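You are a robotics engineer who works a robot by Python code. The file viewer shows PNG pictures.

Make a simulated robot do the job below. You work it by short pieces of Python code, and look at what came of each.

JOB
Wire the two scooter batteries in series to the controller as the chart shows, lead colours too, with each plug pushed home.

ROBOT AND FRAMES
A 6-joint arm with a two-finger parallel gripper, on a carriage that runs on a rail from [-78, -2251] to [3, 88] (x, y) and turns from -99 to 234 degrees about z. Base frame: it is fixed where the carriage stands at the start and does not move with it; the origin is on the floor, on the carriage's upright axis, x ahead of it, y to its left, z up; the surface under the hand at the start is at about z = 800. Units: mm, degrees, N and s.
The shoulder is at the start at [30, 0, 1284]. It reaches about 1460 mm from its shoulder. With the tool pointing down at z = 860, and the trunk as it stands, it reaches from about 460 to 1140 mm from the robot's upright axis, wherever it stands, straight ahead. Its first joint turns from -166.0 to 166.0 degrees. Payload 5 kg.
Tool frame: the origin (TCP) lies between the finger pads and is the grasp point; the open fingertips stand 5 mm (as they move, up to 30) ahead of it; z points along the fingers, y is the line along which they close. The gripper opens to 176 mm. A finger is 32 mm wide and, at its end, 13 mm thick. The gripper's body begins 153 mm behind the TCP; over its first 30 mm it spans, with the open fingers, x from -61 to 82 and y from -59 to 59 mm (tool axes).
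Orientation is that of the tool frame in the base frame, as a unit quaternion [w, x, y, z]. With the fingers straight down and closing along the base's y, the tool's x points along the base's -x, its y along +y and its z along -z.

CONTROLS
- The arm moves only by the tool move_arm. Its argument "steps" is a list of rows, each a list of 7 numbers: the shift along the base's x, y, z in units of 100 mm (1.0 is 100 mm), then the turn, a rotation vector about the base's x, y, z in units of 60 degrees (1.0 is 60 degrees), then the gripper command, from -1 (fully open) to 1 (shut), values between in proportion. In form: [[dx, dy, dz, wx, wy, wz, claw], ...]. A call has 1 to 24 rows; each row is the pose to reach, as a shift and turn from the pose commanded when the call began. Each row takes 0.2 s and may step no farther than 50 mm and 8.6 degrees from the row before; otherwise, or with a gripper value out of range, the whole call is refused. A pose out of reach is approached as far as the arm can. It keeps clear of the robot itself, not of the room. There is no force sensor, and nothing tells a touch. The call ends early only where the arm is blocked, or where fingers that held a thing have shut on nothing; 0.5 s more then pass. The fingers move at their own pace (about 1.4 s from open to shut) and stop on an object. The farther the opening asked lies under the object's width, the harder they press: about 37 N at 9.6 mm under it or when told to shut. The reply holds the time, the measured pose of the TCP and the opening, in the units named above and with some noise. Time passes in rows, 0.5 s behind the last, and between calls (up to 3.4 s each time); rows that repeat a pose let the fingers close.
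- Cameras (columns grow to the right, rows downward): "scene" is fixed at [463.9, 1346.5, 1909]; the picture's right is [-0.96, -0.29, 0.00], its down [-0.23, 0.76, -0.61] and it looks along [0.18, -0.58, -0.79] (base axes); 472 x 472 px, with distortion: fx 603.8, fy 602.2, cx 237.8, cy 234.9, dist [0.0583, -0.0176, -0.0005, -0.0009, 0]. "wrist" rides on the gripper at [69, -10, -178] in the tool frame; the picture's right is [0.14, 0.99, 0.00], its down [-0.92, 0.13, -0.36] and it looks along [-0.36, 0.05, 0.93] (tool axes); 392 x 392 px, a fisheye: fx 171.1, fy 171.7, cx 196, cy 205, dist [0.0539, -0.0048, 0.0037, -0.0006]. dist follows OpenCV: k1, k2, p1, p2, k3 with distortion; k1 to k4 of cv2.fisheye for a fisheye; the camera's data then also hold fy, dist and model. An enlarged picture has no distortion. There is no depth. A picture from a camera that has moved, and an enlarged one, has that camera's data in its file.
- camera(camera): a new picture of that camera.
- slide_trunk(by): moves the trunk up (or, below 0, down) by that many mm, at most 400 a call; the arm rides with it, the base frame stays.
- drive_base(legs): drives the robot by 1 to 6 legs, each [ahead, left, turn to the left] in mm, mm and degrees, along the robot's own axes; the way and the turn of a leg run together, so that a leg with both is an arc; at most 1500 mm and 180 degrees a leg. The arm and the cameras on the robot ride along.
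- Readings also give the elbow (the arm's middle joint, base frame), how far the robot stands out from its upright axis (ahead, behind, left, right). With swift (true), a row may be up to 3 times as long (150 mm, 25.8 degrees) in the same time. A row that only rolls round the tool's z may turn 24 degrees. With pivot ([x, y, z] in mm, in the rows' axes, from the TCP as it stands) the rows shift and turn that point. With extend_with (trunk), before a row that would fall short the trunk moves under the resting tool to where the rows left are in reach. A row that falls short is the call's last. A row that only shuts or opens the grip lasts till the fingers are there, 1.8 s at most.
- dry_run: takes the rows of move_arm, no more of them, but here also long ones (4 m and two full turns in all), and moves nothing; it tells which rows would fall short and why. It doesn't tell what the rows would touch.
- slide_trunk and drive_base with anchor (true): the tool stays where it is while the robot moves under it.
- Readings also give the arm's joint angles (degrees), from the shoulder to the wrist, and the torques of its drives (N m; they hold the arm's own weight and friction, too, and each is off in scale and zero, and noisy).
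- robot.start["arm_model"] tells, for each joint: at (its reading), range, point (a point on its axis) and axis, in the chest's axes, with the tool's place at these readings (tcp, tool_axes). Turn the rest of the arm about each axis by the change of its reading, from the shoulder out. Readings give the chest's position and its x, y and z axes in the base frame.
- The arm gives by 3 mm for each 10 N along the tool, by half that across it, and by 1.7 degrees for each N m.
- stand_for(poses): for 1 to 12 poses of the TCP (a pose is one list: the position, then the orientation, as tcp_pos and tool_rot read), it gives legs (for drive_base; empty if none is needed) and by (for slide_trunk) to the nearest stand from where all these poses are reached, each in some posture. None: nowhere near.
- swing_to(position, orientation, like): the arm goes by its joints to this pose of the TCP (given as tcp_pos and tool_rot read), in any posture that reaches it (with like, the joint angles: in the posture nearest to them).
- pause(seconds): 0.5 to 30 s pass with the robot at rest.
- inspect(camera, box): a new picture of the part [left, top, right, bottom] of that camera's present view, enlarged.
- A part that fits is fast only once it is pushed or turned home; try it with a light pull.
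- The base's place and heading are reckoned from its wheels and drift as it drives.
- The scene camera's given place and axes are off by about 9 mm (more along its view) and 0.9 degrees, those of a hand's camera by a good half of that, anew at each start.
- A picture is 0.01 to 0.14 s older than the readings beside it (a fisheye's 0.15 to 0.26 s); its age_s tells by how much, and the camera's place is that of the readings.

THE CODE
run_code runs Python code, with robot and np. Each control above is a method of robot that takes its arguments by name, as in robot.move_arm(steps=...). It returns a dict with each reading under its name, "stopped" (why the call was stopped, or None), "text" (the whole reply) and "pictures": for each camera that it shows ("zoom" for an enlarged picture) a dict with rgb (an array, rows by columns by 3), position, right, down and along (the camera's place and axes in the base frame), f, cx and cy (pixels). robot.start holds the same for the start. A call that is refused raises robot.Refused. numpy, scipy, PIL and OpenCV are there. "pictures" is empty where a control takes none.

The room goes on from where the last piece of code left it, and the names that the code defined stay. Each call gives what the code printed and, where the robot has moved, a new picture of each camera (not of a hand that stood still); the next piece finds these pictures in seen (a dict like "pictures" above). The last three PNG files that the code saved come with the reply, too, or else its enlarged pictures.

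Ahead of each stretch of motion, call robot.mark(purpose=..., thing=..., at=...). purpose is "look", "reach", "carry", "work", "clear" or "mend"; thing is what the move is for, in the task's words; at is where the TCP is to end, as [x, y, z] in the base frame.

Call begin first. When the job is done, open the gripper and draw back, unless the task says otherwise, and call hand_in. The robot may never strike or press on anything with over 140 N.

Request:
begin()

```text
The code runs in /workdir/runs/start0.
t: 0.0
tcp_pos: [683.8, -44.1, 1071.9]
tool_rot: [0.0, 0.0, 1.0, 0.001]
width: 175.9
joint angles: [3.9, 33.5, 0.0, 118.8, 0.0, 27.7, -3.9]
joint torques: [-2.79, -49.17, 2.04, -15.86, -0.36, -0.14, 0.06]
elbow: [424.0, -26.1, 1799.7]
trunk travel left (down, up): [-251.0, 99.0]
robot x, y, heading: [1.9, 1.3, 0.2]
stands out: [744.0, 247.0, 405.0, 2485.0]
chest position: [0.5, -1.1, 1283.7]
chest axes: [[1.0, 0.0, 0.0], [0.0, 1.0, 0.0], [0.0, 0.0, 1.0]]
at 0 s; pictures: scene, wrist
```

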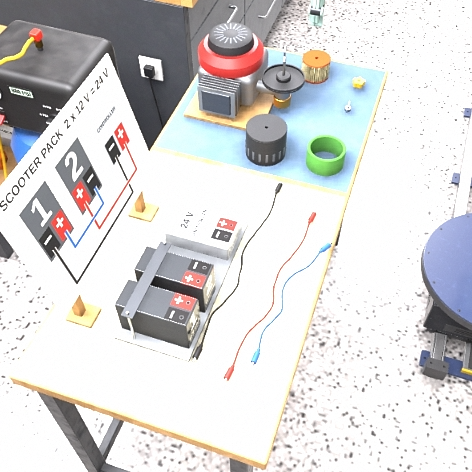

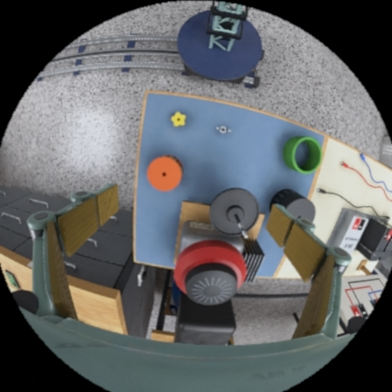

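```python
print({k:v for k,v in robot.start.items() if k not in('pictures','text')})
from PIL import Image
p=robot.start['pictures']['scene']; print({k:v for k,v in p.items() if k!='rgb'})
p=robot.start['pictures']['wrist']; print({k:v for k,v in p.items() if k!='rgb'})
Z={}
def zoom(name,box,cam='scene',save=True,scale=2):
    r=robot.inspect(camera=cam,box=box); p=r['pictures']['zoom']; Z[name]=p
    if save:
        im=Image.fromarray(p['rgb']); im=im.resize((im.width*scale,im.height*scale),Image.BICUBIC); im.save(name+'.png')
    return p
p=zoom('chart',[0,50,240,290]); print({k:v for k,v in p.items() if k!='rgb'},p['rgb'].shape)
zoom('bat',[105,200,265,360])
zoom('leads',[160,175,370,385])
```

```text
{'stopped': None, 't': 0.0, 'tcp_pos': [683.8, -44.1, 1071.9], 'tool_rot': [0.0, 0.0, 1.0, 0.001], 'width': 175.9, 'joint angles': [3.9, 33.5, 0.0, 118.8, 0.0, 27.7, -3.9], 'joint torques': [-2.79, -49.17, 2.04, -15.86, -0.36, -0.14, 0.06], 'elbow': [424.0, -26.1, 1799.7], 'trunk travel left (down, up)': [-251.0, 99.0], 'robot x, y, heading': [1.9, 1.3, 0.2], 'stands out': [744.0, 247.0, 405.0, 2485.0], 'chest position': [0.5, -1.1, 1283.7], 'chest axes': [[1.0, 0.0, 0.0], [0.0, 1.0, 0.0], [0.0, 0.0, 1.0]], 'arm_model': {'at': [3.89, 33.49, 0.0, 118.78, 0.01, 27.73, -3.91], 'range': [[-164.0, 164.0], [-84.0, 118.0], [0.0, 0.0], [2.0, 147.0], [-164.0, 164.0], [-115.0, 115.0], [-172.0, 172.0]], 'point': [[30.0, 0.0, -178.0], [30.0, 0.0, 0.0], [137.3, -7.3, 162.5], [425.1, -26.8, 516.9], [534.7, -34.3, 404.6], [683.2, -44.4, 121.5], [683.2, -44.4, 51.5]], 'axis': [[0.0, 0.0, -1.0], [0.0678, 0.9977, 0.0], [0.0, 0.0, 0.0], [0.0678, 0.9977, 0.0], [0.4642, -0.0315, -0.8852], [0.068, 0.9977, 0.0001], [0.0, 0.0001, -1.0]], 'slides': [False, False, False, False, False, False, False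], 'tcp': [683.2, -44.3, -211.5], 'tool_axes': [[-1.0, -0.0001, 0.0], [-0.0001, 1.0, 0.0001], [0.0, 0.0001, -1.0]]}}
{'position': array([ 463.9, 1346.5, 1909. ]), 'right': array([-0.9566, -0.2913,  0.    ]), 'down': array([-0.2312,  0.7592, -0.6085]), 'along': array([ 0.1773, -0.5821, -0.7936]), 'f': 603.8, 'cx': 237.8, 'cy': 234.9, 'fy': 602.2, 'dist': array([ 0.0583, -0.0176, -0.0005, -0.0009,  0.    ]), 'model': 'radial', 'age_s': 0.028}
{'position': array([ 613.3,  -54.6, 1249.1]), 'right': array([-1.370e-01,  9.906e-01, -2.000e-04]), 'down': array([0.9238, 0.1278, 0.3611]), 'along': array([ 0.3577,  0.0493, -0.9325]), 'f': 171.1, 'cx': 196.0, 'cy': 205.0, 'fy': 171.7, 'dist': array([ 0.0539, -0.0048,  0.0037, -0.0006]), 'model': 'fisheye', 'age_s': 0.228}
{'position': array([ 463.9, 1346.5, 1909. ]), 'right': array([-0.9566, -0.2913,  0.    ]), 'down': array([-0.2312,  0.7592, -0.6085]), 'along': array([ 0.1773, -0.5821, -0.7936]), 'f': 1189.3, 'cx': 465.4, 'cy': 363.1, 'age_s': 0.028} (472, 472, 3)
at 0 s; pictures: chart.png, bat.png, leads.png
```

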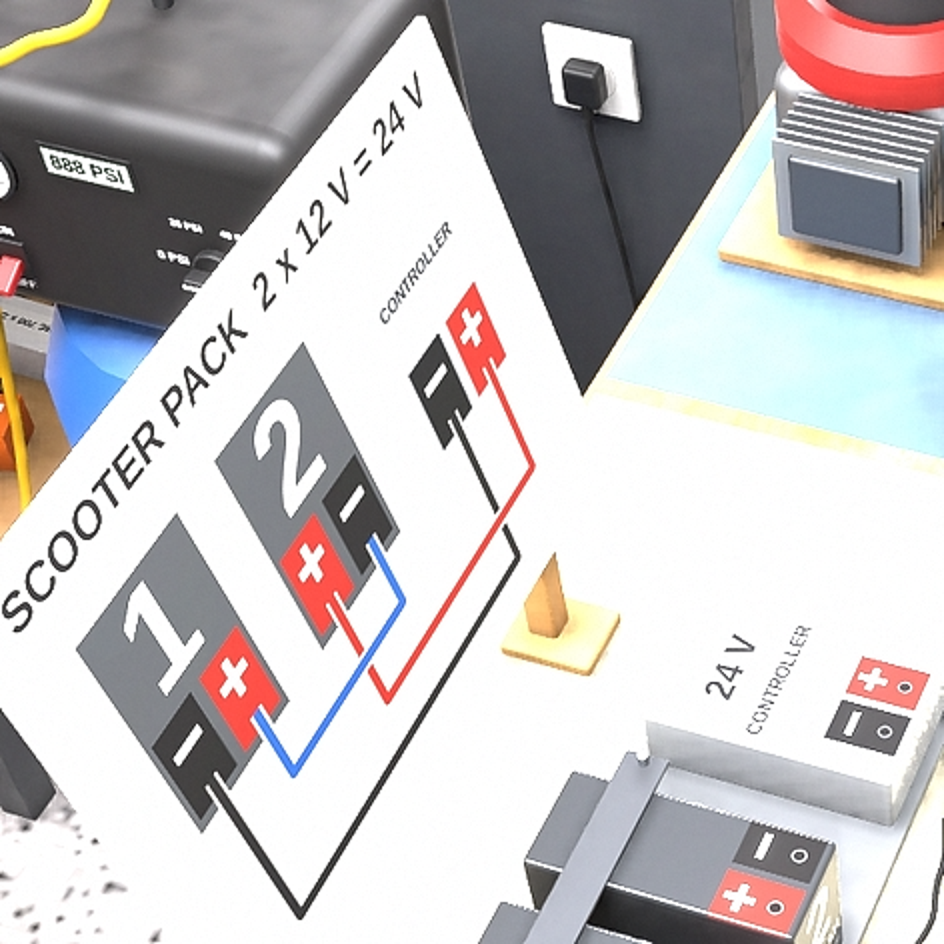

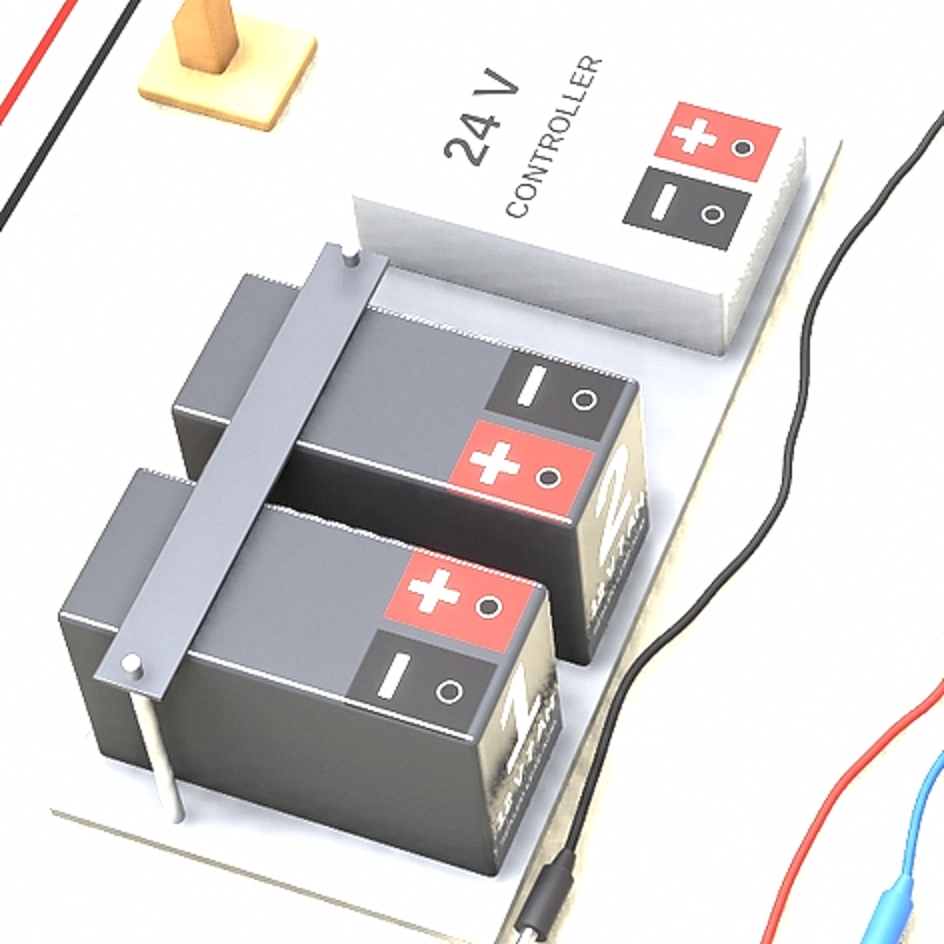

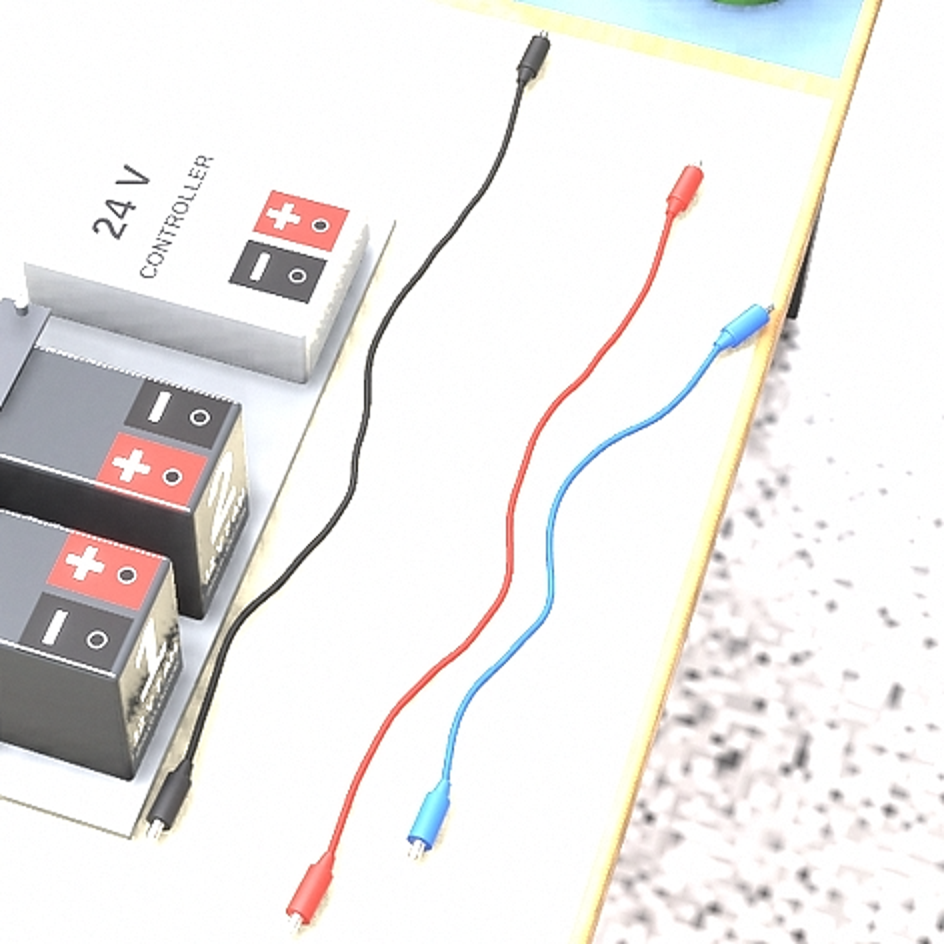

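```python
import cv2
def zc(name,c,s=60,cam='scene'):
    return zoom(name,[c[0]-s//2,c[1]-s//2,c[0]+s//2,c[1]+s//2],cam=cam,save=False)
cs={'kA':(198,352),'rA':(230,372),'bA':(255,356),'kB':(279,189),'rB':(312,217),'bB':(325,248)}
for k,c in cs.items(): zc(k,c,40)
def mosaic(names,fn,cols=3):
    ims=[Z[n]['rgb'] for n in names]
    while len(ims)%cols: ims.append(np.zeros_like(ims[0]))
    Image.fromarray(np.vstack([np.hstack(ims[i:i+cols]) for i in range(0,len(ims),cols)])).save(fn)
mosaic(list(cs),'plugs.png')
zc('s1',(184,308),60);zc('s2',(200,275),60);zc('sc',(224,232),60)
mosaic(['s1','s2','sc'],'socks.png')
zoom('w0',[290,140,392,270],cam='wrist')
for k in Z: print(k,Z[k]['f'],Z[k]['cx'],Z[k]['cy'],Z[k]['rgb'].shape, Z[k]['along'])
```

```text
chart 1189.3 465.4 363.1 (472, 472, 3) [ 0.1773 -0.5821 -0.7936]
bat 1780.2 390.8 103.0 (472, 472, 3) [ 0.1773 -0.5821 -0.7936]
leads 1356.6 175.0 134.8 (472, 472, 3) [ 0.1773 -0.5821 -0.7936]
kA 7138.5 705.0 -1148.9 (472, 472, 3) [ 0.1773 -0.5821 -0.7936]
rA 7138.5 327.4 -1384.4 (472, 472, 3) [ 0.1773 -0.5821 -0.7936]
bA 7138.5 32.9 -1196.6 (472, 472, 3) [ 0.1773 -0.5821 -0.7936]
kB 7110.1 -248.8 777.5 (472, 472, 3) [ 0.1773 -0.5821 -0.7936]
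rB 7110.1 -637.1 447.4 (472, 472, 3) [ 0.1773 -0.5821 -0.7936]
bB 7110.1 -789.9 81.7 (472, 472, 3) [ 0.1773 -0.5821 -0.7936]
s1 4740.0 657.4 -338.6 (472, 472, 3) [ 0.1773 -0.5821 -0.7936]
s2 4740.0 532.4 -79.7 (472, 472, 3) [ 0.1773 -0.5821 -0.7936]
sc 4740.0 344.0 258.8 (472, 472, 3) [ 0.1773 -0.5821 -0.7936]
w0 91.4 195.8 195.8 (392, 392, 3) [ 0.3577  0.0493 -0.9325]
at 0 s; pictures: plugs.png, socks.png, w0.png
```

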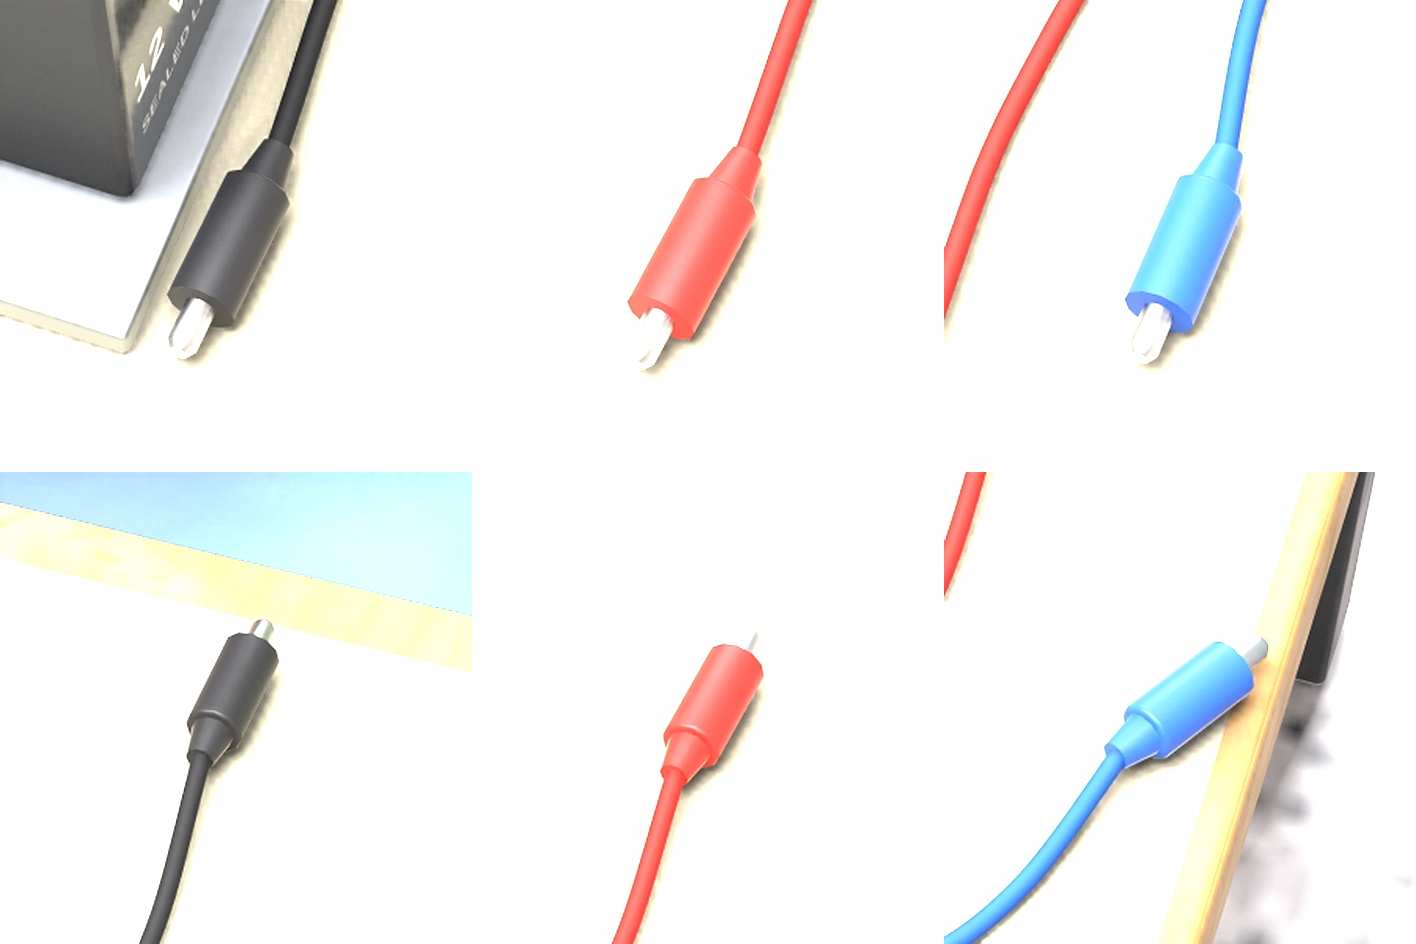

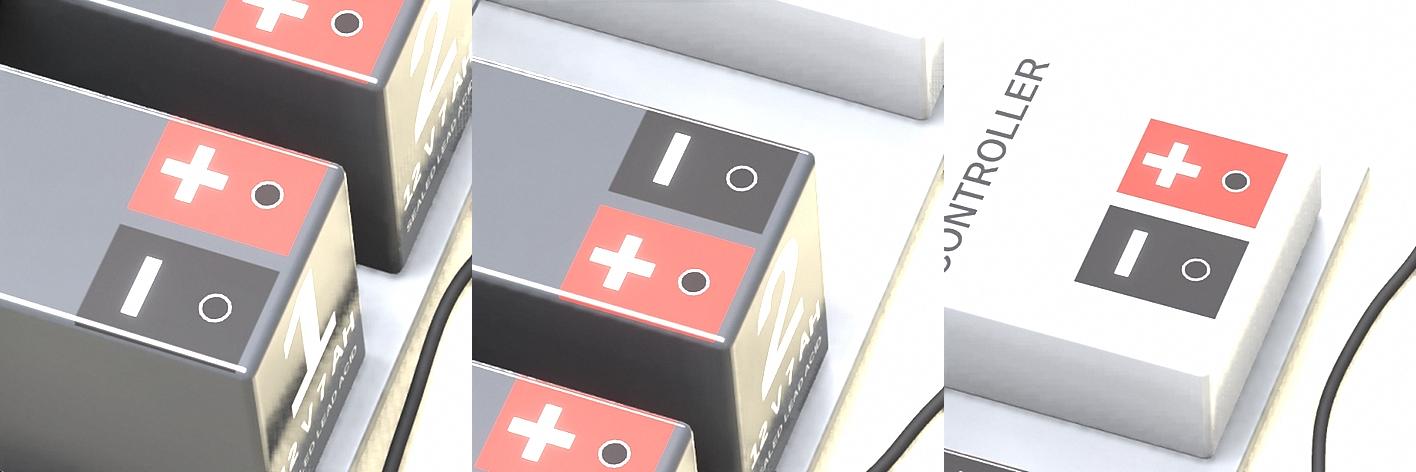

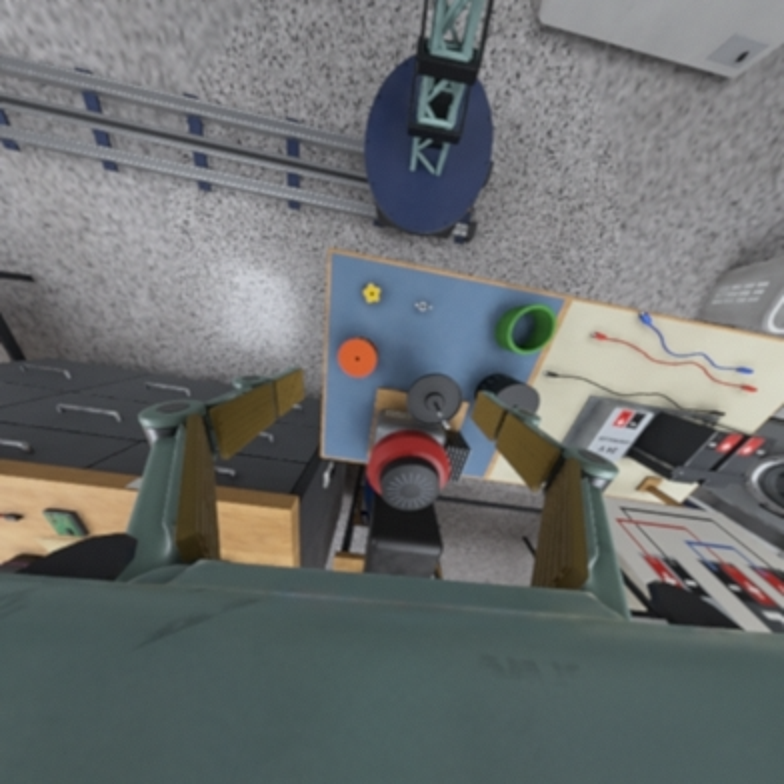

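```python
from scipy.spatial.transform import Rotation as Rot
np.set_printoptions(precision=2,suppress=True,linewidth=150)
def camR(p): 
    M=np.array([p['right'],p['down'],p['along']]).T
    U,_,Vt=np.linalg.svd(M); return U@Vt
def rayc(p,uv):
    uv=np.array(uv,float)
    if p.get('model')=='fisheye':
        x=(uv[0]-p['cx'])/p['f'];y=(uv[1]-p['cy'])/p['fy'];td=np.hypot(x,y);th=td;k=p['dist']
        for i in range(30): th=td/(1+k[0]*th**2+k[1]*th**4+k[2]*th**6+k[3]*th**8)
        return np.array([x/td*np.sin(th),y/td*np.sin(th),np.cos(th)])
    if p.get('model')=='radial':
        K=np.array([[p['f'],0,p['cx']],[0,p['fy'],p['cy']],[0,0,1]])
        q=cv2.undistortPoints(uv.reshape(1,1,2),K,np.array(p['dist'])).ravel()
    else: q=[(uv[0]-p['cx'])/p['f'],(uv[1]-p['cy'])/p['f']]
    d=np.array([q[0],q[1],1.]);return d/np.linalg.norm(d)
def onz(p,uv,z):
    d=camR(p)@rayc(p,uv);o=np.array(p['position']);return o+d*(z-o[2])/d[2]
pl={'kA':[(183,347),(201,305),(256,190),(279,147)],'rA':[(648-472,360),(661-472,316),(724-472,197),(747-472,153)],'bA':[(1144-944,353),(1158-944,311),(1211-944,192),(1229-944,149)],
'kB':[(264,625-472),(253,651-472),(213,730-472),(200,758-472)],'rB':[(752-472,637-472),(739-472,663-472),(689-472,745-472),(675-472,773-472)],'bB':[(1262-944,646-472),(1234-944,663-472),(1146-944,733-472),(1115-944,756-472)]}
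for k,v in pl.items():
    P=np.array([onz(Z[k],uv,807) for uv in v]);d=P[1]-P[2]
    print(k,P[:,:2].ravel(),np.linalg.norm(np.diff(P,axis=0),axis=1),np.degrees(np.arctan2(d[1],d[0])))
for n,k,uv,z in [('1-','s1',(215,308),898),('1+','s1',(267,195),898),('2+','s2',(693-472,282),898),('2-','s2',(741-472,178),898),('c-','sc',(1196-944,269),845),('c+','sc',(1235-944,181),845)]:
    print(n,onz(Z[k],uv,z))
for uv,z in [((497,876),803),((477,742),898),((547,586),898),((58,615),898),((724,355),803),((724,293),845),((352,196),845)]:
    print(uv,onz(Z['bat'],np.array(uv)/2,z))
S=robot.start['pictures']['scene']
for uv in [(12,378),(268,462),(385,72),(349,190),(82,315),(143,210),(266,155),(325,165)]: print(uv,onz(S,uv,800))
zoom('grip',[270,0,350,80])
zoom('w1',[320,150,392,250],cam='wrist')
print({k:v for k,v in Z['w1'].items() if k!='rgb'})
```

```text
kA [701.72 865.91 701.39 857.79 699.53 834.94 698.42 826.14] [ 8.13 22.93  8.86] 85.34129206362104
rA [628.88 889.93 629.17 881.99 625.53 858.84 624.21 850.17] [ 7.95 23.43  8.77] 81.06088549478584
bA [588.54 841.61 588.41 833.62 585.87 810.01 585.12 801.41] [ 7.98 23.75  8.64] 83.85784536375911
kB [655.35 349.27 655.72 357.05 658.13 380.8  658.74 389.04] [ 7.79 23.87  8.27] -95.78770039879076
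rB [554.22 415.8  555.25 423.21 560.18 446.82 561.26 454.61] [ 7.48 24.12  7.86] -101.78023296203726
bB [498.56 497.3  502.91 502.9  515.65 524.24 520.18 531.3 ] [ 7.09 24.85  8.39] -120.83620034471893
1- [734.96 825.96 898.  ]
1+ [733.68 792.23 898.  ]
2+ [731.67 738.69 898.  ]
2- [730.35 704.89 898.  ]
c- [725.38 577.11 845.  ]
c+ [724.29 543.63 845.  ]
(497, 876) [719.96 839.91 803.  ]
(477, 742) [720.1  840.68 898.  ]
(547, 586) [717.83 779.06 898.  ]
(58, 615) [868.  836.4 898. ]
(724, 355) [711.12 609.75 803.  ]
(724, 293) [710.14 611.04 845.  ]
(352, 196) [858.06 608.75 845.  ]
(12, 378) [1028.21  996.21  800.  ]
(268, 462) [ 510.71 1007.34  800.  ]
(385, 72) [ 477.41 -160.72  800.  ]
(349, 190) [491.48 320.8  800.  ]
(82, 315) [961.47 830.38 800.  ]
(143, 210) [949.81 527.16 800.  ]
(266, 155) [717.86 263.44 800.  ]
(325, 165) [565.31 254.46 800.  ]
{'position': array([ 613.3,  -54.6, 1249.1]), 'right': array([-0.14,  0.99, -0.  ]), 'down': array([0.92, 0.13, 0.36]), 'along': array([ 0.36,  0.05, -0.93]), 'f': 350.5, 'cx': -299.2, 'cy': 214.9, 'age_s': 0.228}
at 0 s; pictures: grip.png, w1.png
```

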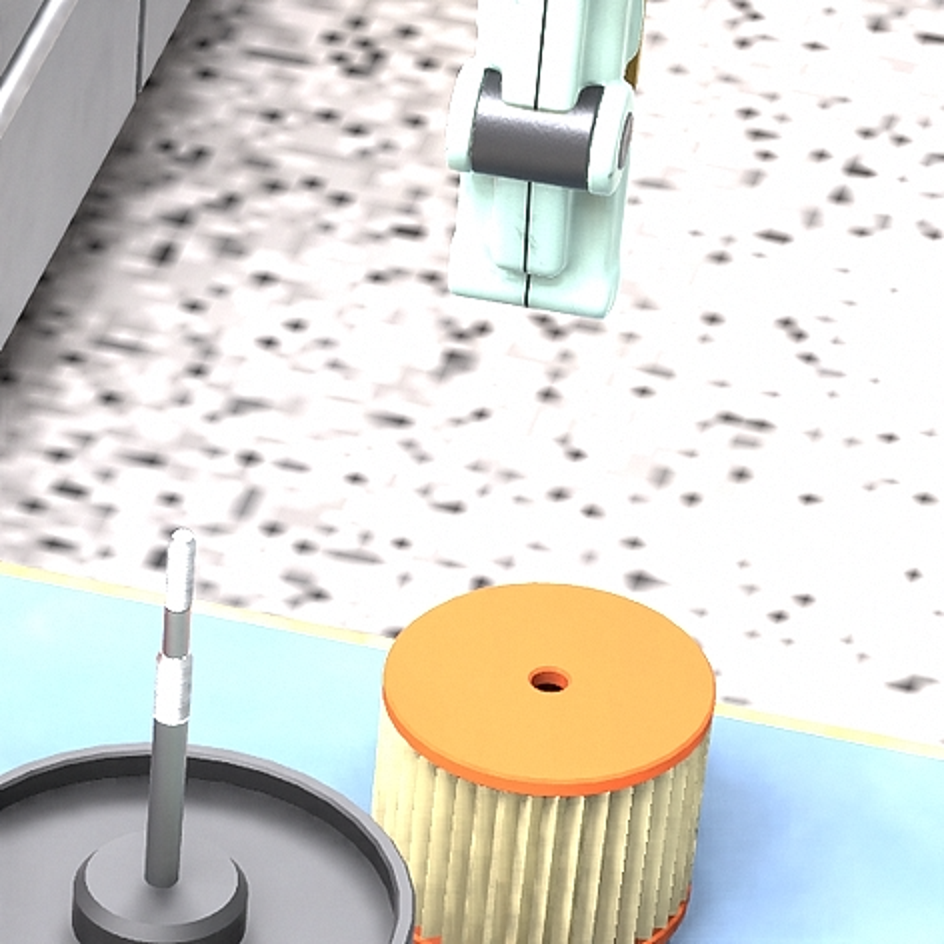

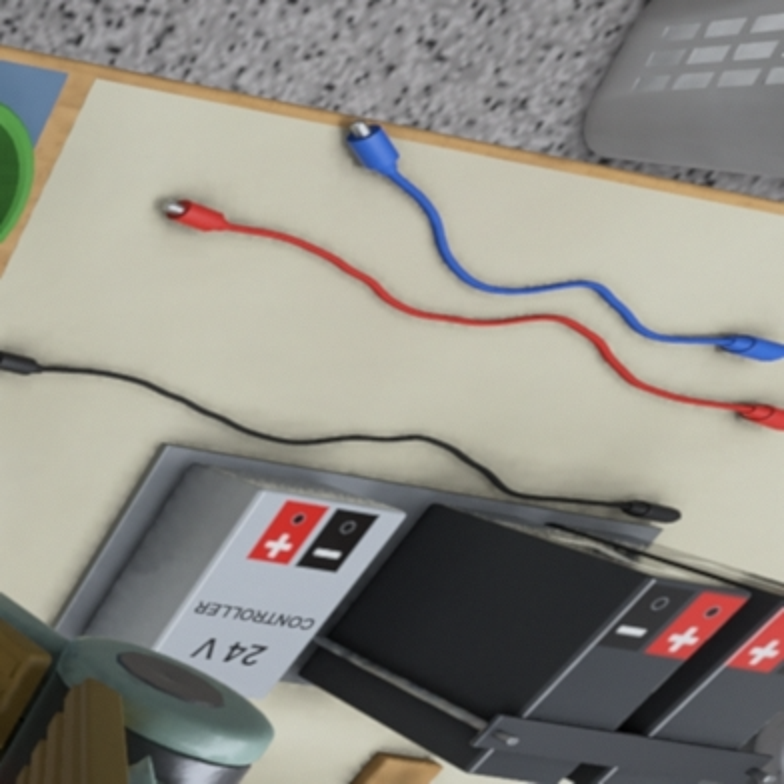

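```python
from scipy.optimize import least_squares
from scipy.spatial.transform import Slerp
AM=robot.start['arm_model'];q0=np.array(AM['at']);PT=np.array(AM['point']);AX=np.array(AM['axis']);RG=np.array(AM['range'])
CH=np.array(robot.start['chest position'])
def fk(q,full=False):
    R=np.eye(3);t=np.zeros(3);pts=[]
    for i in range(7):
        pts.append(R@PT[i]+t+CH)
        if i==2: continue
        Ri=Rot.from_rotvec(AX[i]/np.linalg.norm(AX[i])*np.radians(q[i]-q0[i])).as_matrix()
        t=R@(PT[i]-Ri@PT[i])+t;R=R@Ri
    p=R@np.array(AM['tcp'])+t+CH;Rt=R@np.array(AM['tool_axes']).T
    return (p,Rt,pts) if full else (p,Rt)
IDX=[0,1,3,4,5,6]
def ik(p,R,qi):
    def f(x):
        q=np.zeros(7);q[IDX]=x;pp,RR=fk(q)
        return np.r_[pp-p,Rot.from_matrix(RR@R.T).as_rotvec()*300]
    s=least_squares(f,np.array(qi)[IDX],method='lm');q=np.zeros(7);q[IDX]=s.x;return q,np.linalg.norm(s.fun)
def q2R(q): return Rot.from_quat([q[1],q[2],q[3],q[0]]).as_matrix()
def Rpick(az,tilt):
    a=np.array([np.cos(np.radians(az)),np.sin(np.radians(az)),0]);t=np.radians(tilt)
    z=a*np.sin(t)+np.array([0,0,-1])*np.cos(t); x=-a*np.cos(t)+np.array([0,0,-1])*np.sin(t)
    return np.array([x,np.cross(z,x),z]).T
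def Rins(az,tilt):
    a=np.array([np.cos(np.radians(az)),np.sin(np.radians(az)),0]);t=np.radians(tilt)
    z=a*np.cos(t)+np.array([0,0,-1])*np.sin(t); x=a*np.sin(t)+np.array([0,0,1])*np.cos(t)
    return np.array([x,np.cross(z,x),z]).T
for n,p,az in [('bB',(512,520,832),-121),('bA',(586,810,832),84),('rA',(626,860,832),81),('rB',(560,445,832),-102),('kB',(658,380,832),-96),('kA',(700,860,832),85)]:
    qi=q0.copy();qi[0]=-45;qi[6]=0
    print(n,*ik(np.array(p),Rpick(az,10),qi))
for n,p in [('1-',(711,826,925)),('2-',(706,705,925)),('c+',(700,544,872))]:
  for az in (-20,0,20,40):
    for s in (1,):
        qi=np.array([-60,50,0,90,-100,60,0])
        print(n,az,*ik(np.array(p),Rins(az,10),qi))
zoom('w2',[130,90,330,290],cam='wrist')
zoom('s3',[180,0,390,210])
zoom('w3',[335,195,385,245],cam='wrist')
```

```text
bB [-48.15  57.82   0.   103.62  -3.94  28.44 172.77] 2.6011959763045367e-13
bA [-53.9   66.     0.    76.69  10.34  29.03 -38.79] 6.32960769863264e-13
rA [-53.89  70.6    0.    63.81   7.57  36.91 -32.83] 3.0064861093981286e-13
rB [-42.87  56.89   0.   107.48 -13.96  24.48 158.02] 5.493791149617324e-13
kB [-34.7   57.98   0.   103.   -17.1   26.6  146.51] 7.828482726283789e-13
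kA [-50.41  75.18   0.    51.72   7.99  45.12 -39.85] 2.8450725667334764e-13
1- -20 [-68.37  85.51   0.    50.46 -84.17  81.71 -44.61] 2.1052832837623716e-13
1- 0 [ -66.91   77.49    0.     75.28 -106.24   70.67  -26.5 ] 2.636493855246371e-13
1- 20 [ -62.49   73.63    0.     90.72 -134.45   68.72  -11.29] 2.918868970597058e-13
1- 40 [ -55.14   72.14    0.     98.73 -164.23   71.21   -2.52] 4.835090669924645e-13
2- -20 [-65.82  77.38   0.    75.68 -89.14  79.21 -27.4 ] 4.229701594039892e-13
2- 0 [ -63.79   73.05    0.     93.58 -113.44   74.37  -12.45] 2.542335438781427e-13
2- 20 [ -58.26   71.21    0.    105.86 -141.38   77.72   -1.86] 4.034567734148365e-13
2- 40 [ -49.42   70.81    0.    111.75 -170.65   82.53    0.41] 4.840064294828717e-13
c+ -20 [-61.19  76.65   0.    95.65 -97.38  78.92  -7.77] 3.644196029921674e-13
c+ 0 [ -57.92   75.54    0.    109.55 -122.73   82.74    4.34] 3.6265814601632935e-13
c+ 20 [ -50.15   76.11    0.    118.79 -150.31   92.93    7.42] 8.76090192191083e-13
c+ 40 [ -38.63   76.63    0.    121.91 -181.36   98.54   -0.45] 1.4170190355669198e-13
at 0 s; pictures: w2.png, s3.png, w3.png
```

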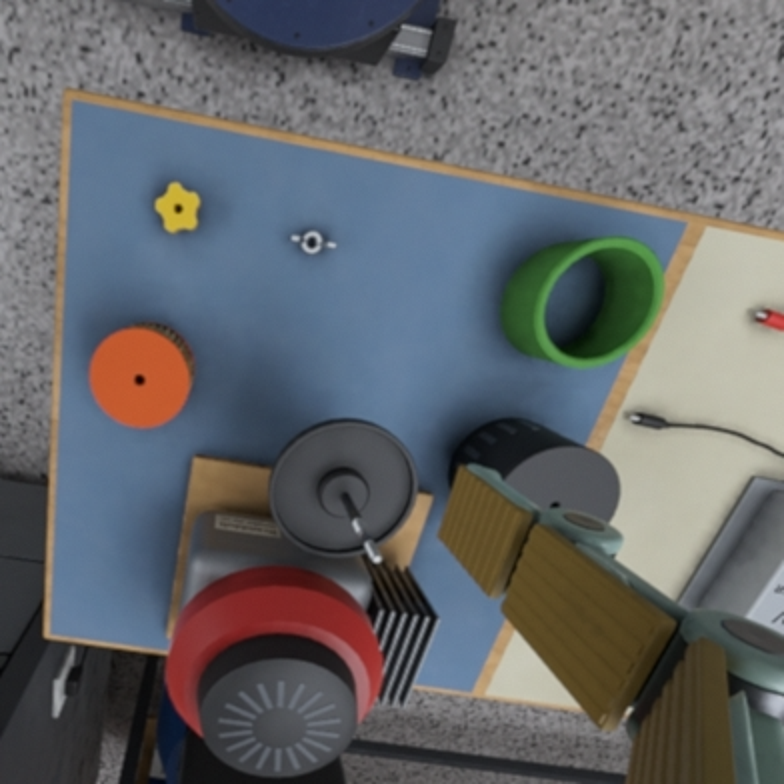

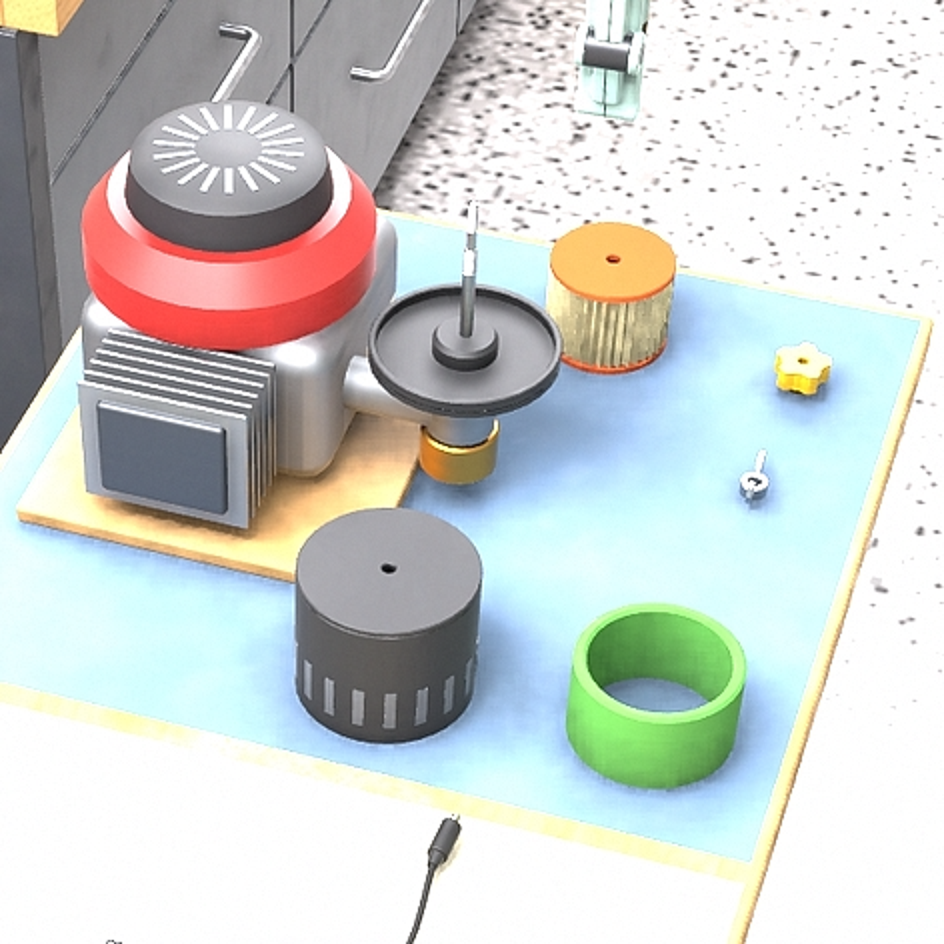

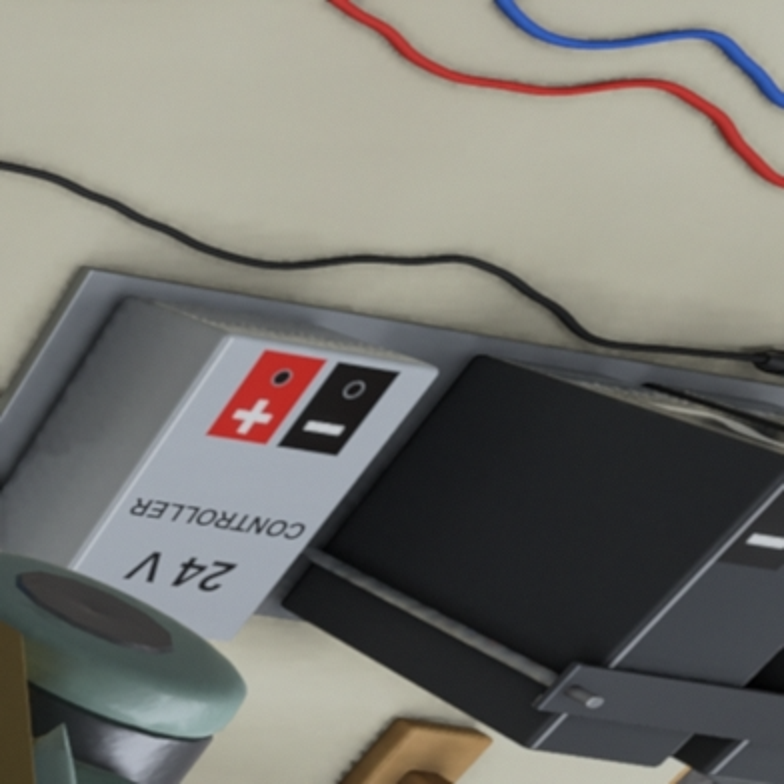

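```python
from scipy import ndimage as ndi
# views: id -> dict(kind, pos, R)
VIEWS={};OBS=[]
def addobs(view,p,name,uv,sig=1.0):
    if view not in VIEWS: VIEWS[view]=dict(pos=[],R=[],ids=set())
    V=VIEWS[view]
    if id(p) not in V['ids']:
        V['ids'].add(id(p));V['pos'].append(np.array(p['position']));V['R'].append(camR(p))
        V['p']=np.mean(V['pos'],0);V['Rm']=Rot.from_matrix(np.array(V['R'])).mean().as_matrix()
    global OBS
    OBS=[o for o in OBS if not(o[0]==view and o[1]==name)]
    OBS.append((view,name,rayc(p,uv),sig/p['f']))
def ringfit(p,uv,r0):
    g=p['rgb'].astype(float).min(2);c=np.array(uv,float)
    for it in range(3):
        pts=[]
        for a in np.linspace(0,2*np.pi,48,endpoint=False):
            rr=np.arange(r0*0.35,r0*1.5,0.1);d=np.array([np.cos(a),np.sin(a)])
            v=ndi.map_coordinates(ndi.gaussian_filter(g,0.7),[c[1]+rr*d[1],c[0]+rr*d[0]],order=1)
            w=np.clip(v-(v.max()-0.25*(v.max()-v.min())),0,None);pts.append(c+d*(w@rr)/w.sum())
        e=cv2.fitEllipse(np.array(pts,np.float32));c=np.array(e[0])
    return c,e[1]
for n,k,uv in [('1-','s1',(215,308)),('1+','s1',(267,195)),('2+','s2',(693-472,282)),('2-','s2',(741-472,178)),('c-','sc',(1196-944,269)),('c+','sc',(1235-944,181))]:
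    c,ax=ringfit(Z[k],uv,14);print(n,c,ax);addobs('S',Z[k],n,c,0.7)
h=lambda u:(np.array(u,float)+.5)/2-.5
for n,a,b in [('filt',(613,259),(139,380)),('knob',(802,361),(178,209)),('wing',(754,483),(312,242)),('tcorn',(933,320),(65,90)),('mcorn',(751,860),(686,223)),('wcorn',(745,880),(706,227)),('eng',(229,147),(280,724))]:
    addobs('S',Z['s3'],n,h(a),0.8);addobs('W0',Z['w2'],n,h(b),0.7)
addobs('S',Z['grip'],'stud',h((181,536)),1.5);addobs('W0',Z['w2'],'stud',h((376,558)),1)
addobs('W0',Z['w3'],'c+',h((281,377)),0.7);addobs('W0',Z['w3'],'c-',h((353,389)),0.7)
addobs('W0',Z['w1'],'2-',h((659,603)),0.7);addobs('W0',Z['w1'],'2+',h((712,611)),0.7)
CAL=dict(s=np.zeros(6),w=np.zeros(6));PTS={};VD={}
def corr(pos,R,c): return pos+R@c[:3],R@Rot.from_rotvec(np.radians(c[3:])).as_matrix()
def vpose(v,cal=None,vd=None):
    cal=cal or CAL;vd=VD if vd is None else vd;V=VIEWS[v]
    if v=='S': return corr(V['p'],V['Rm'],cal['s'])
    return corr(V['p'],V['Rm'],cal['w']+vd.get(v,np.zeros(6)))
def tri(rays):
    A=np.zeros((3,3));b=np.zeros(3)
    for o,d in rays: M=np.eye(3)-np.outer(d,d);A+=M;b+=M@o
    return np.linalg.solve(A,b)
EXTRA=[]
def bundle(verbose=True):
    names=sorted({o[1] for o in OBS if sum(1 for x in OBS if x[1]==o[1])>1});ws=[v for v in VIEWS if v!='S']
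    ob=[o for o in OBS if o[1] in names]
    P0=[tri([(vpose(o[0])[0],vpose(o[0])[1]@o[2]) for o in ob if o[1]==n]) for n in names]
    def un(x): return dict(s=x[:6],w=x[6:12]),{v:x[12+6*i:18+6*i] for i,v in enumerate(ws)},dict(zip(names,x[12+6*len(ws):].reshape(-1,3)))
    def f(x):
        cal,vd,P=un(x);po={v:vpose(v,cal,vd) for v in VIEWS};r=[]
        for v,n,d,s in ob:
            c=po[v][1].T@(P[n]-po[v][0]);r+=list((c[:2]/c[2]-d[:2]/d[2])/s)
        r+=list(cal['s']/[7,7,12,.7,.7,.7])+list(cal['w']/[4,4,6,.4,.4,.4])
        for v in ws: r+=list(vd[v]/[.4,.4,.4,.08,.08,.08])
        for e in EXTRA: r+=list(e(cal,po,P))
        return np.array(r)
    s=least_squares(f,np.r_[CAL['s'],CAL['w'],np.zeros(6*len(ws)),np.ravel(P0)],loss='soft_l1',f_scale=2)
    cal,vd,P=un(s.x);CAL.update(cal);VD.update(vd);PTS.update(P)
    sd=np.sqrt(np.diag(np.linalg.inv(s.jac.T@s.jac)));c2,_,P2=un(sd)
    if verbose:
        print('scene',cal['s'],c2['s']);print('wrist',cal['w'],c2['w'])
        for v in ws: print(v,vd[v])
        for n in names: print(n,P[n],P2[n],' '.join('%s:%.1f'%(o[0],np.hypot(*s.fun[2*i:2*i+2])) for i,o in enumerate(ob) if o[1]==n))
bundle()
for i in range(3):
    r=robot.camera(camera='wrist');print({k:v for k,v in r.items() if k not in('pictures',)},r['pictures']['wrist']['position'])
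```

```text
1- [214.76 307.54] (25.3203125, 29.70070457458496)
1+ [266.99 194.57] (24.690366744995117, 29.20962905883789)
2+ [221.41 281.58] (23.418659210205078, 28.46992301940918)
2- [269.34 177.9 ] (22.57958221435547, 27.836185455322266)
c- [251.47 269.28] (19.871973037719727, 25.394025802612305)
c+ [291.51 180.85] (19.368894577026367, 25.175939559936523)
scene [-3.16 -3.06 -2.68  0.56 -0.51 -0.12] [ 6.39  6.61 11.35  0.29  0.29  0.41]
wrist [ 0.43 -1.33  0.86  0.01 -0.04 -0.17] [3.99 3.93 5.68 0.36 0.32 0.28]
W0 [ 0.   -0.01  0.    0.   -0.   -0.01]
2+ [748.73 730.68 905.4 ] [5.82 6.77 6.79] S:0.1 W0:0.6
2- [747.8  696.5  905.11] [5.72 6.6  6.7 ] S:0.0 W0:0.1
c+ [743.07 534.73 853.95] [5.54 5.93 6.63] S:0.1 W0:0.4
c- [744.06 568.85 854.09] [5.61 6.08 6.68] S:0.1 W0:0.4
eng [905.51  22.32 988.95] [5.38 4.72 6.46] S:0.4 W0:0.4
filt [ 696.39 -118.58  859.05] [5.24 5.09 7.51] S:0.3 W0:0.3
knob [ 565.78 -104.19  819.36] [5.21 5.08 7.63] S:0.3 W0:0.3
mcorn [515.57 311.52 803.03] [5.33 5.22 6.79] S:0.2 W0:0.3
stud [ 751.71   51.83 1000.82] [4.78 4.44 6.14] S:0.2 W0:0.3
tcorn [ 493.73 -201.54  796.67] [5.47 5.65 8.23] S:0.3 W0:0.2
wcorn [516.04 328.13 804.28] [5.34 5.26 6.78] S:0.0 W0:0.0
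wing [573.39   7.19 807.87] [5.18 4.86 7.28] S:0.4 W0:0.5
{'stopped': None, 'text': 'taken', 'taken': ''} [ 613.3  -54.6 1249.1]
{'stopped': None, 'text': 'taken', 'taken': ''} [ 613.3  -54.6 1249.1]
{'stopped': None, 'text': 'taken', 'taken': ''} [ 613.3  -54.6 1249.1]
at 0 s; pictures: none, as the robot has not moved
```

```python
from scipy.interpolate import CubicSpline,PchipInterpolator
CMD=dict(p=np.array([683.7,-44.8,1072.0]),R=np.diag([-1.,1,-1]),w=176.)
LOG=[];LAST=robot.start
def claw(w): return float(np.clip(1-2*w/176,-1,1))
def plan(wps,w=None,vmax=42,amax=7.8,nmin=2,ease=0.5,wspan=(0,1)):
    P=[CMD['p']]+[np.array(a[0],float) for a in wps];Rs=[CMD['R']]+[a[1] for a in wps]
    d=[max(np.linalg.norm(P[i+1]-P[i])/vmax,np.degrees(Rot.from_matrix(Rs[i+1]@Rs[i].T).magnitude())/amax,1e-3) for i in range(len(wps))]
    T=np.r_[0,np.cumsum(d)];sp=PchipInterpolator(T,np.array(P));sl=Slerp(T,Rot.from_matrix(np.array(Rs)))
    for n in range(max(nmin,int(np.ceil(T[-1]))),200):
        v=np.ones(n)
        if n>=4: v[0]=v[-1]=ease
        if n>=8: v[0]=v[-1]=ease*0.7;v[1]=v[-2]=0.75
        s=np.clip(np.cumsum(v)/v.sum()*T[-1],0,T[-1]);s0=np.r_[0,s];pp=sp(s0);RR=sl(s0)
        if np.linalg.norm(np.diff(pp,axis=0),axis=1).max()<=min(49,vmax*1.17) and np.degrees((RR[1:]*RR[:-1].inv()).magnitude()).max()<=min(8.5,amax*1.09): break
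    w1=CMD['w'] if w is None else w
    return [(pp[i+1],RR[i+1].as_matrix(),CMD['w']+(w1-CMD['w'])*np.clip(((i+1)/n-wspan[0])/(wspan[1]-wspan[0]),0,1)) for i in range(n)]
def rows(path): return [[*map(float,(p-CMD['p'])/100),*map(float,np.degrees(Rot.from_matrix(R@CMD['R'].T).as_rotvec())/60),claw(w)] for p,R,w in path]
def check(path,every=3):
    q=np.array(LAST['joint angles']);Q=[q]
    for p,R,w in path: q,e=ik(p,R,q);Q.append(q)
    Q=np.array(Q);print('rows',len(path),'min',Q.min(0),'max',Q.max(0),'step',np.abs(np.diff(Q,axis=0)).max(0))
    if len(path)<=24: print(robot.dry_run(steps=rows(path))['text'])
def go(path):
    global LAST
    assert len(path)<=24
    r=robot.move_arm(steps=rows(path));LAST=r
    CMD['p'],CMD['R'],CMD['w']=path[-1][0].copy(),path[-1][1].copy(),path[-1][2]
    LOG.append((dict(CMD),{k:v for k,v in r.items() if k!='pictures'}))
    print('stopped',r['stopped'],'t',r['t'],'tcp',r['tcp_pos'],'err',np.array(r['tcp_pos'])-CMD['p'],np.degrees(Rot.from_matrix(q2R(r['tool_rot'])@CMD['R'].T).as_rotvec()),'w',r['width'],'\n q',r['joint angles'],'tq',r['joint torques'],'chest',r['chest position'])
    if r['stopped']: print(r['text'])
    return r
path=plan([((615,170,1072),Rpick(-60,0)),((555,420,1005),Rpick(-100,5))],w=44,wspan=(0.2,1))
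check(path)
robot.mark(purpose='reach',thing='blue lead plug',at=[526,510,832])
r=go(path)
```

```text
rows 15 min [-40.34  31.24   0.   114.69  -6.78  24.15  -3.9 ] max [  3.9   40.8    0.   124.61   0.    28.53 146.33] step [ 4.18  2.24  0.    2.46  1.86  1.17 12.52]
every row is in reach
stopped None t 3.5 tcp [552.3, 420.1, 1004.2] err [-2.7  0.1 -0.8] [-0.36  0.08  0.01] w 44.5 
 q [-40.6, 40.8, 0.0, 114.8, -7.1, 28.7, 146.8] tq [-1.89, -54.49, 2.46, -15.46, -0.9, 0.55, 0.3] chest [0.5, -1.4, 1283.7]
at 4 s; pictures: scene, wrist
```

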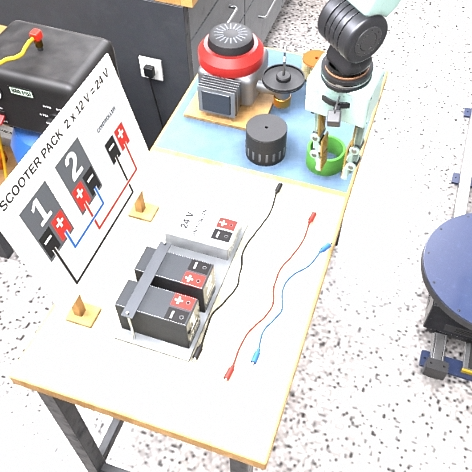

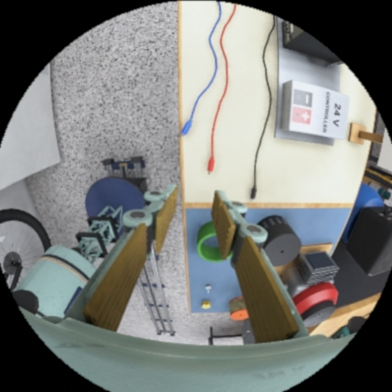

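```python
print(r['pictures'].keys(), seen['wrist']['position'],[r['pictures'][k]['position'] for k in r['pictures']])
zc('a1',(300,108),66,'wrist');zc('a2',(200,145),66,'wrist');zc('a3',(225,295),80,'wrist');zc('a4',(200,205),80,'wrist');zc('a5',(262,215),90,'wrist')
mosaic(['a1','a2','a3','a4','a5'],'a.png')
for k in ['a1','a2','a3','a4','a5']: print(Z[k]['position'],Z[k]['along']*100,Z[k]['f'])
zoom('g1',[295,110,375,190])
zoom('g2',[270,20,430,180])
print(fk(np.array(r['joint angles'])))
```

```text
dict_keys([]) [ 556.   505.9 1174.5] []
[ 556.   505.9 1174.5] [ -2.78 -44.59 -89.46] 496.1
[ 556.   505.9 1174.5] [ -2.78 -44.59 -89.46] 887.6
[ 556.   505.9 1174.5] [ -2.78 -44.59 -89.46] 591.4
[ 556.   505.9 1174.5] [ -2.78 -44.59 -89.46] 812.4
[ 556.   505.9 1174.5] [ -2.78 -44.59 -89.46] 612.5
(array([ 552.14,  419.92, 1004.7 ]), array([[ 0.17,  0.99, -0.02],
       [ 0.98, -0.17, -0.09],
       [-0.09,  0.  , -1.  ]]))
at 4 s; pictures: a.png, g1.png, g2.png
```

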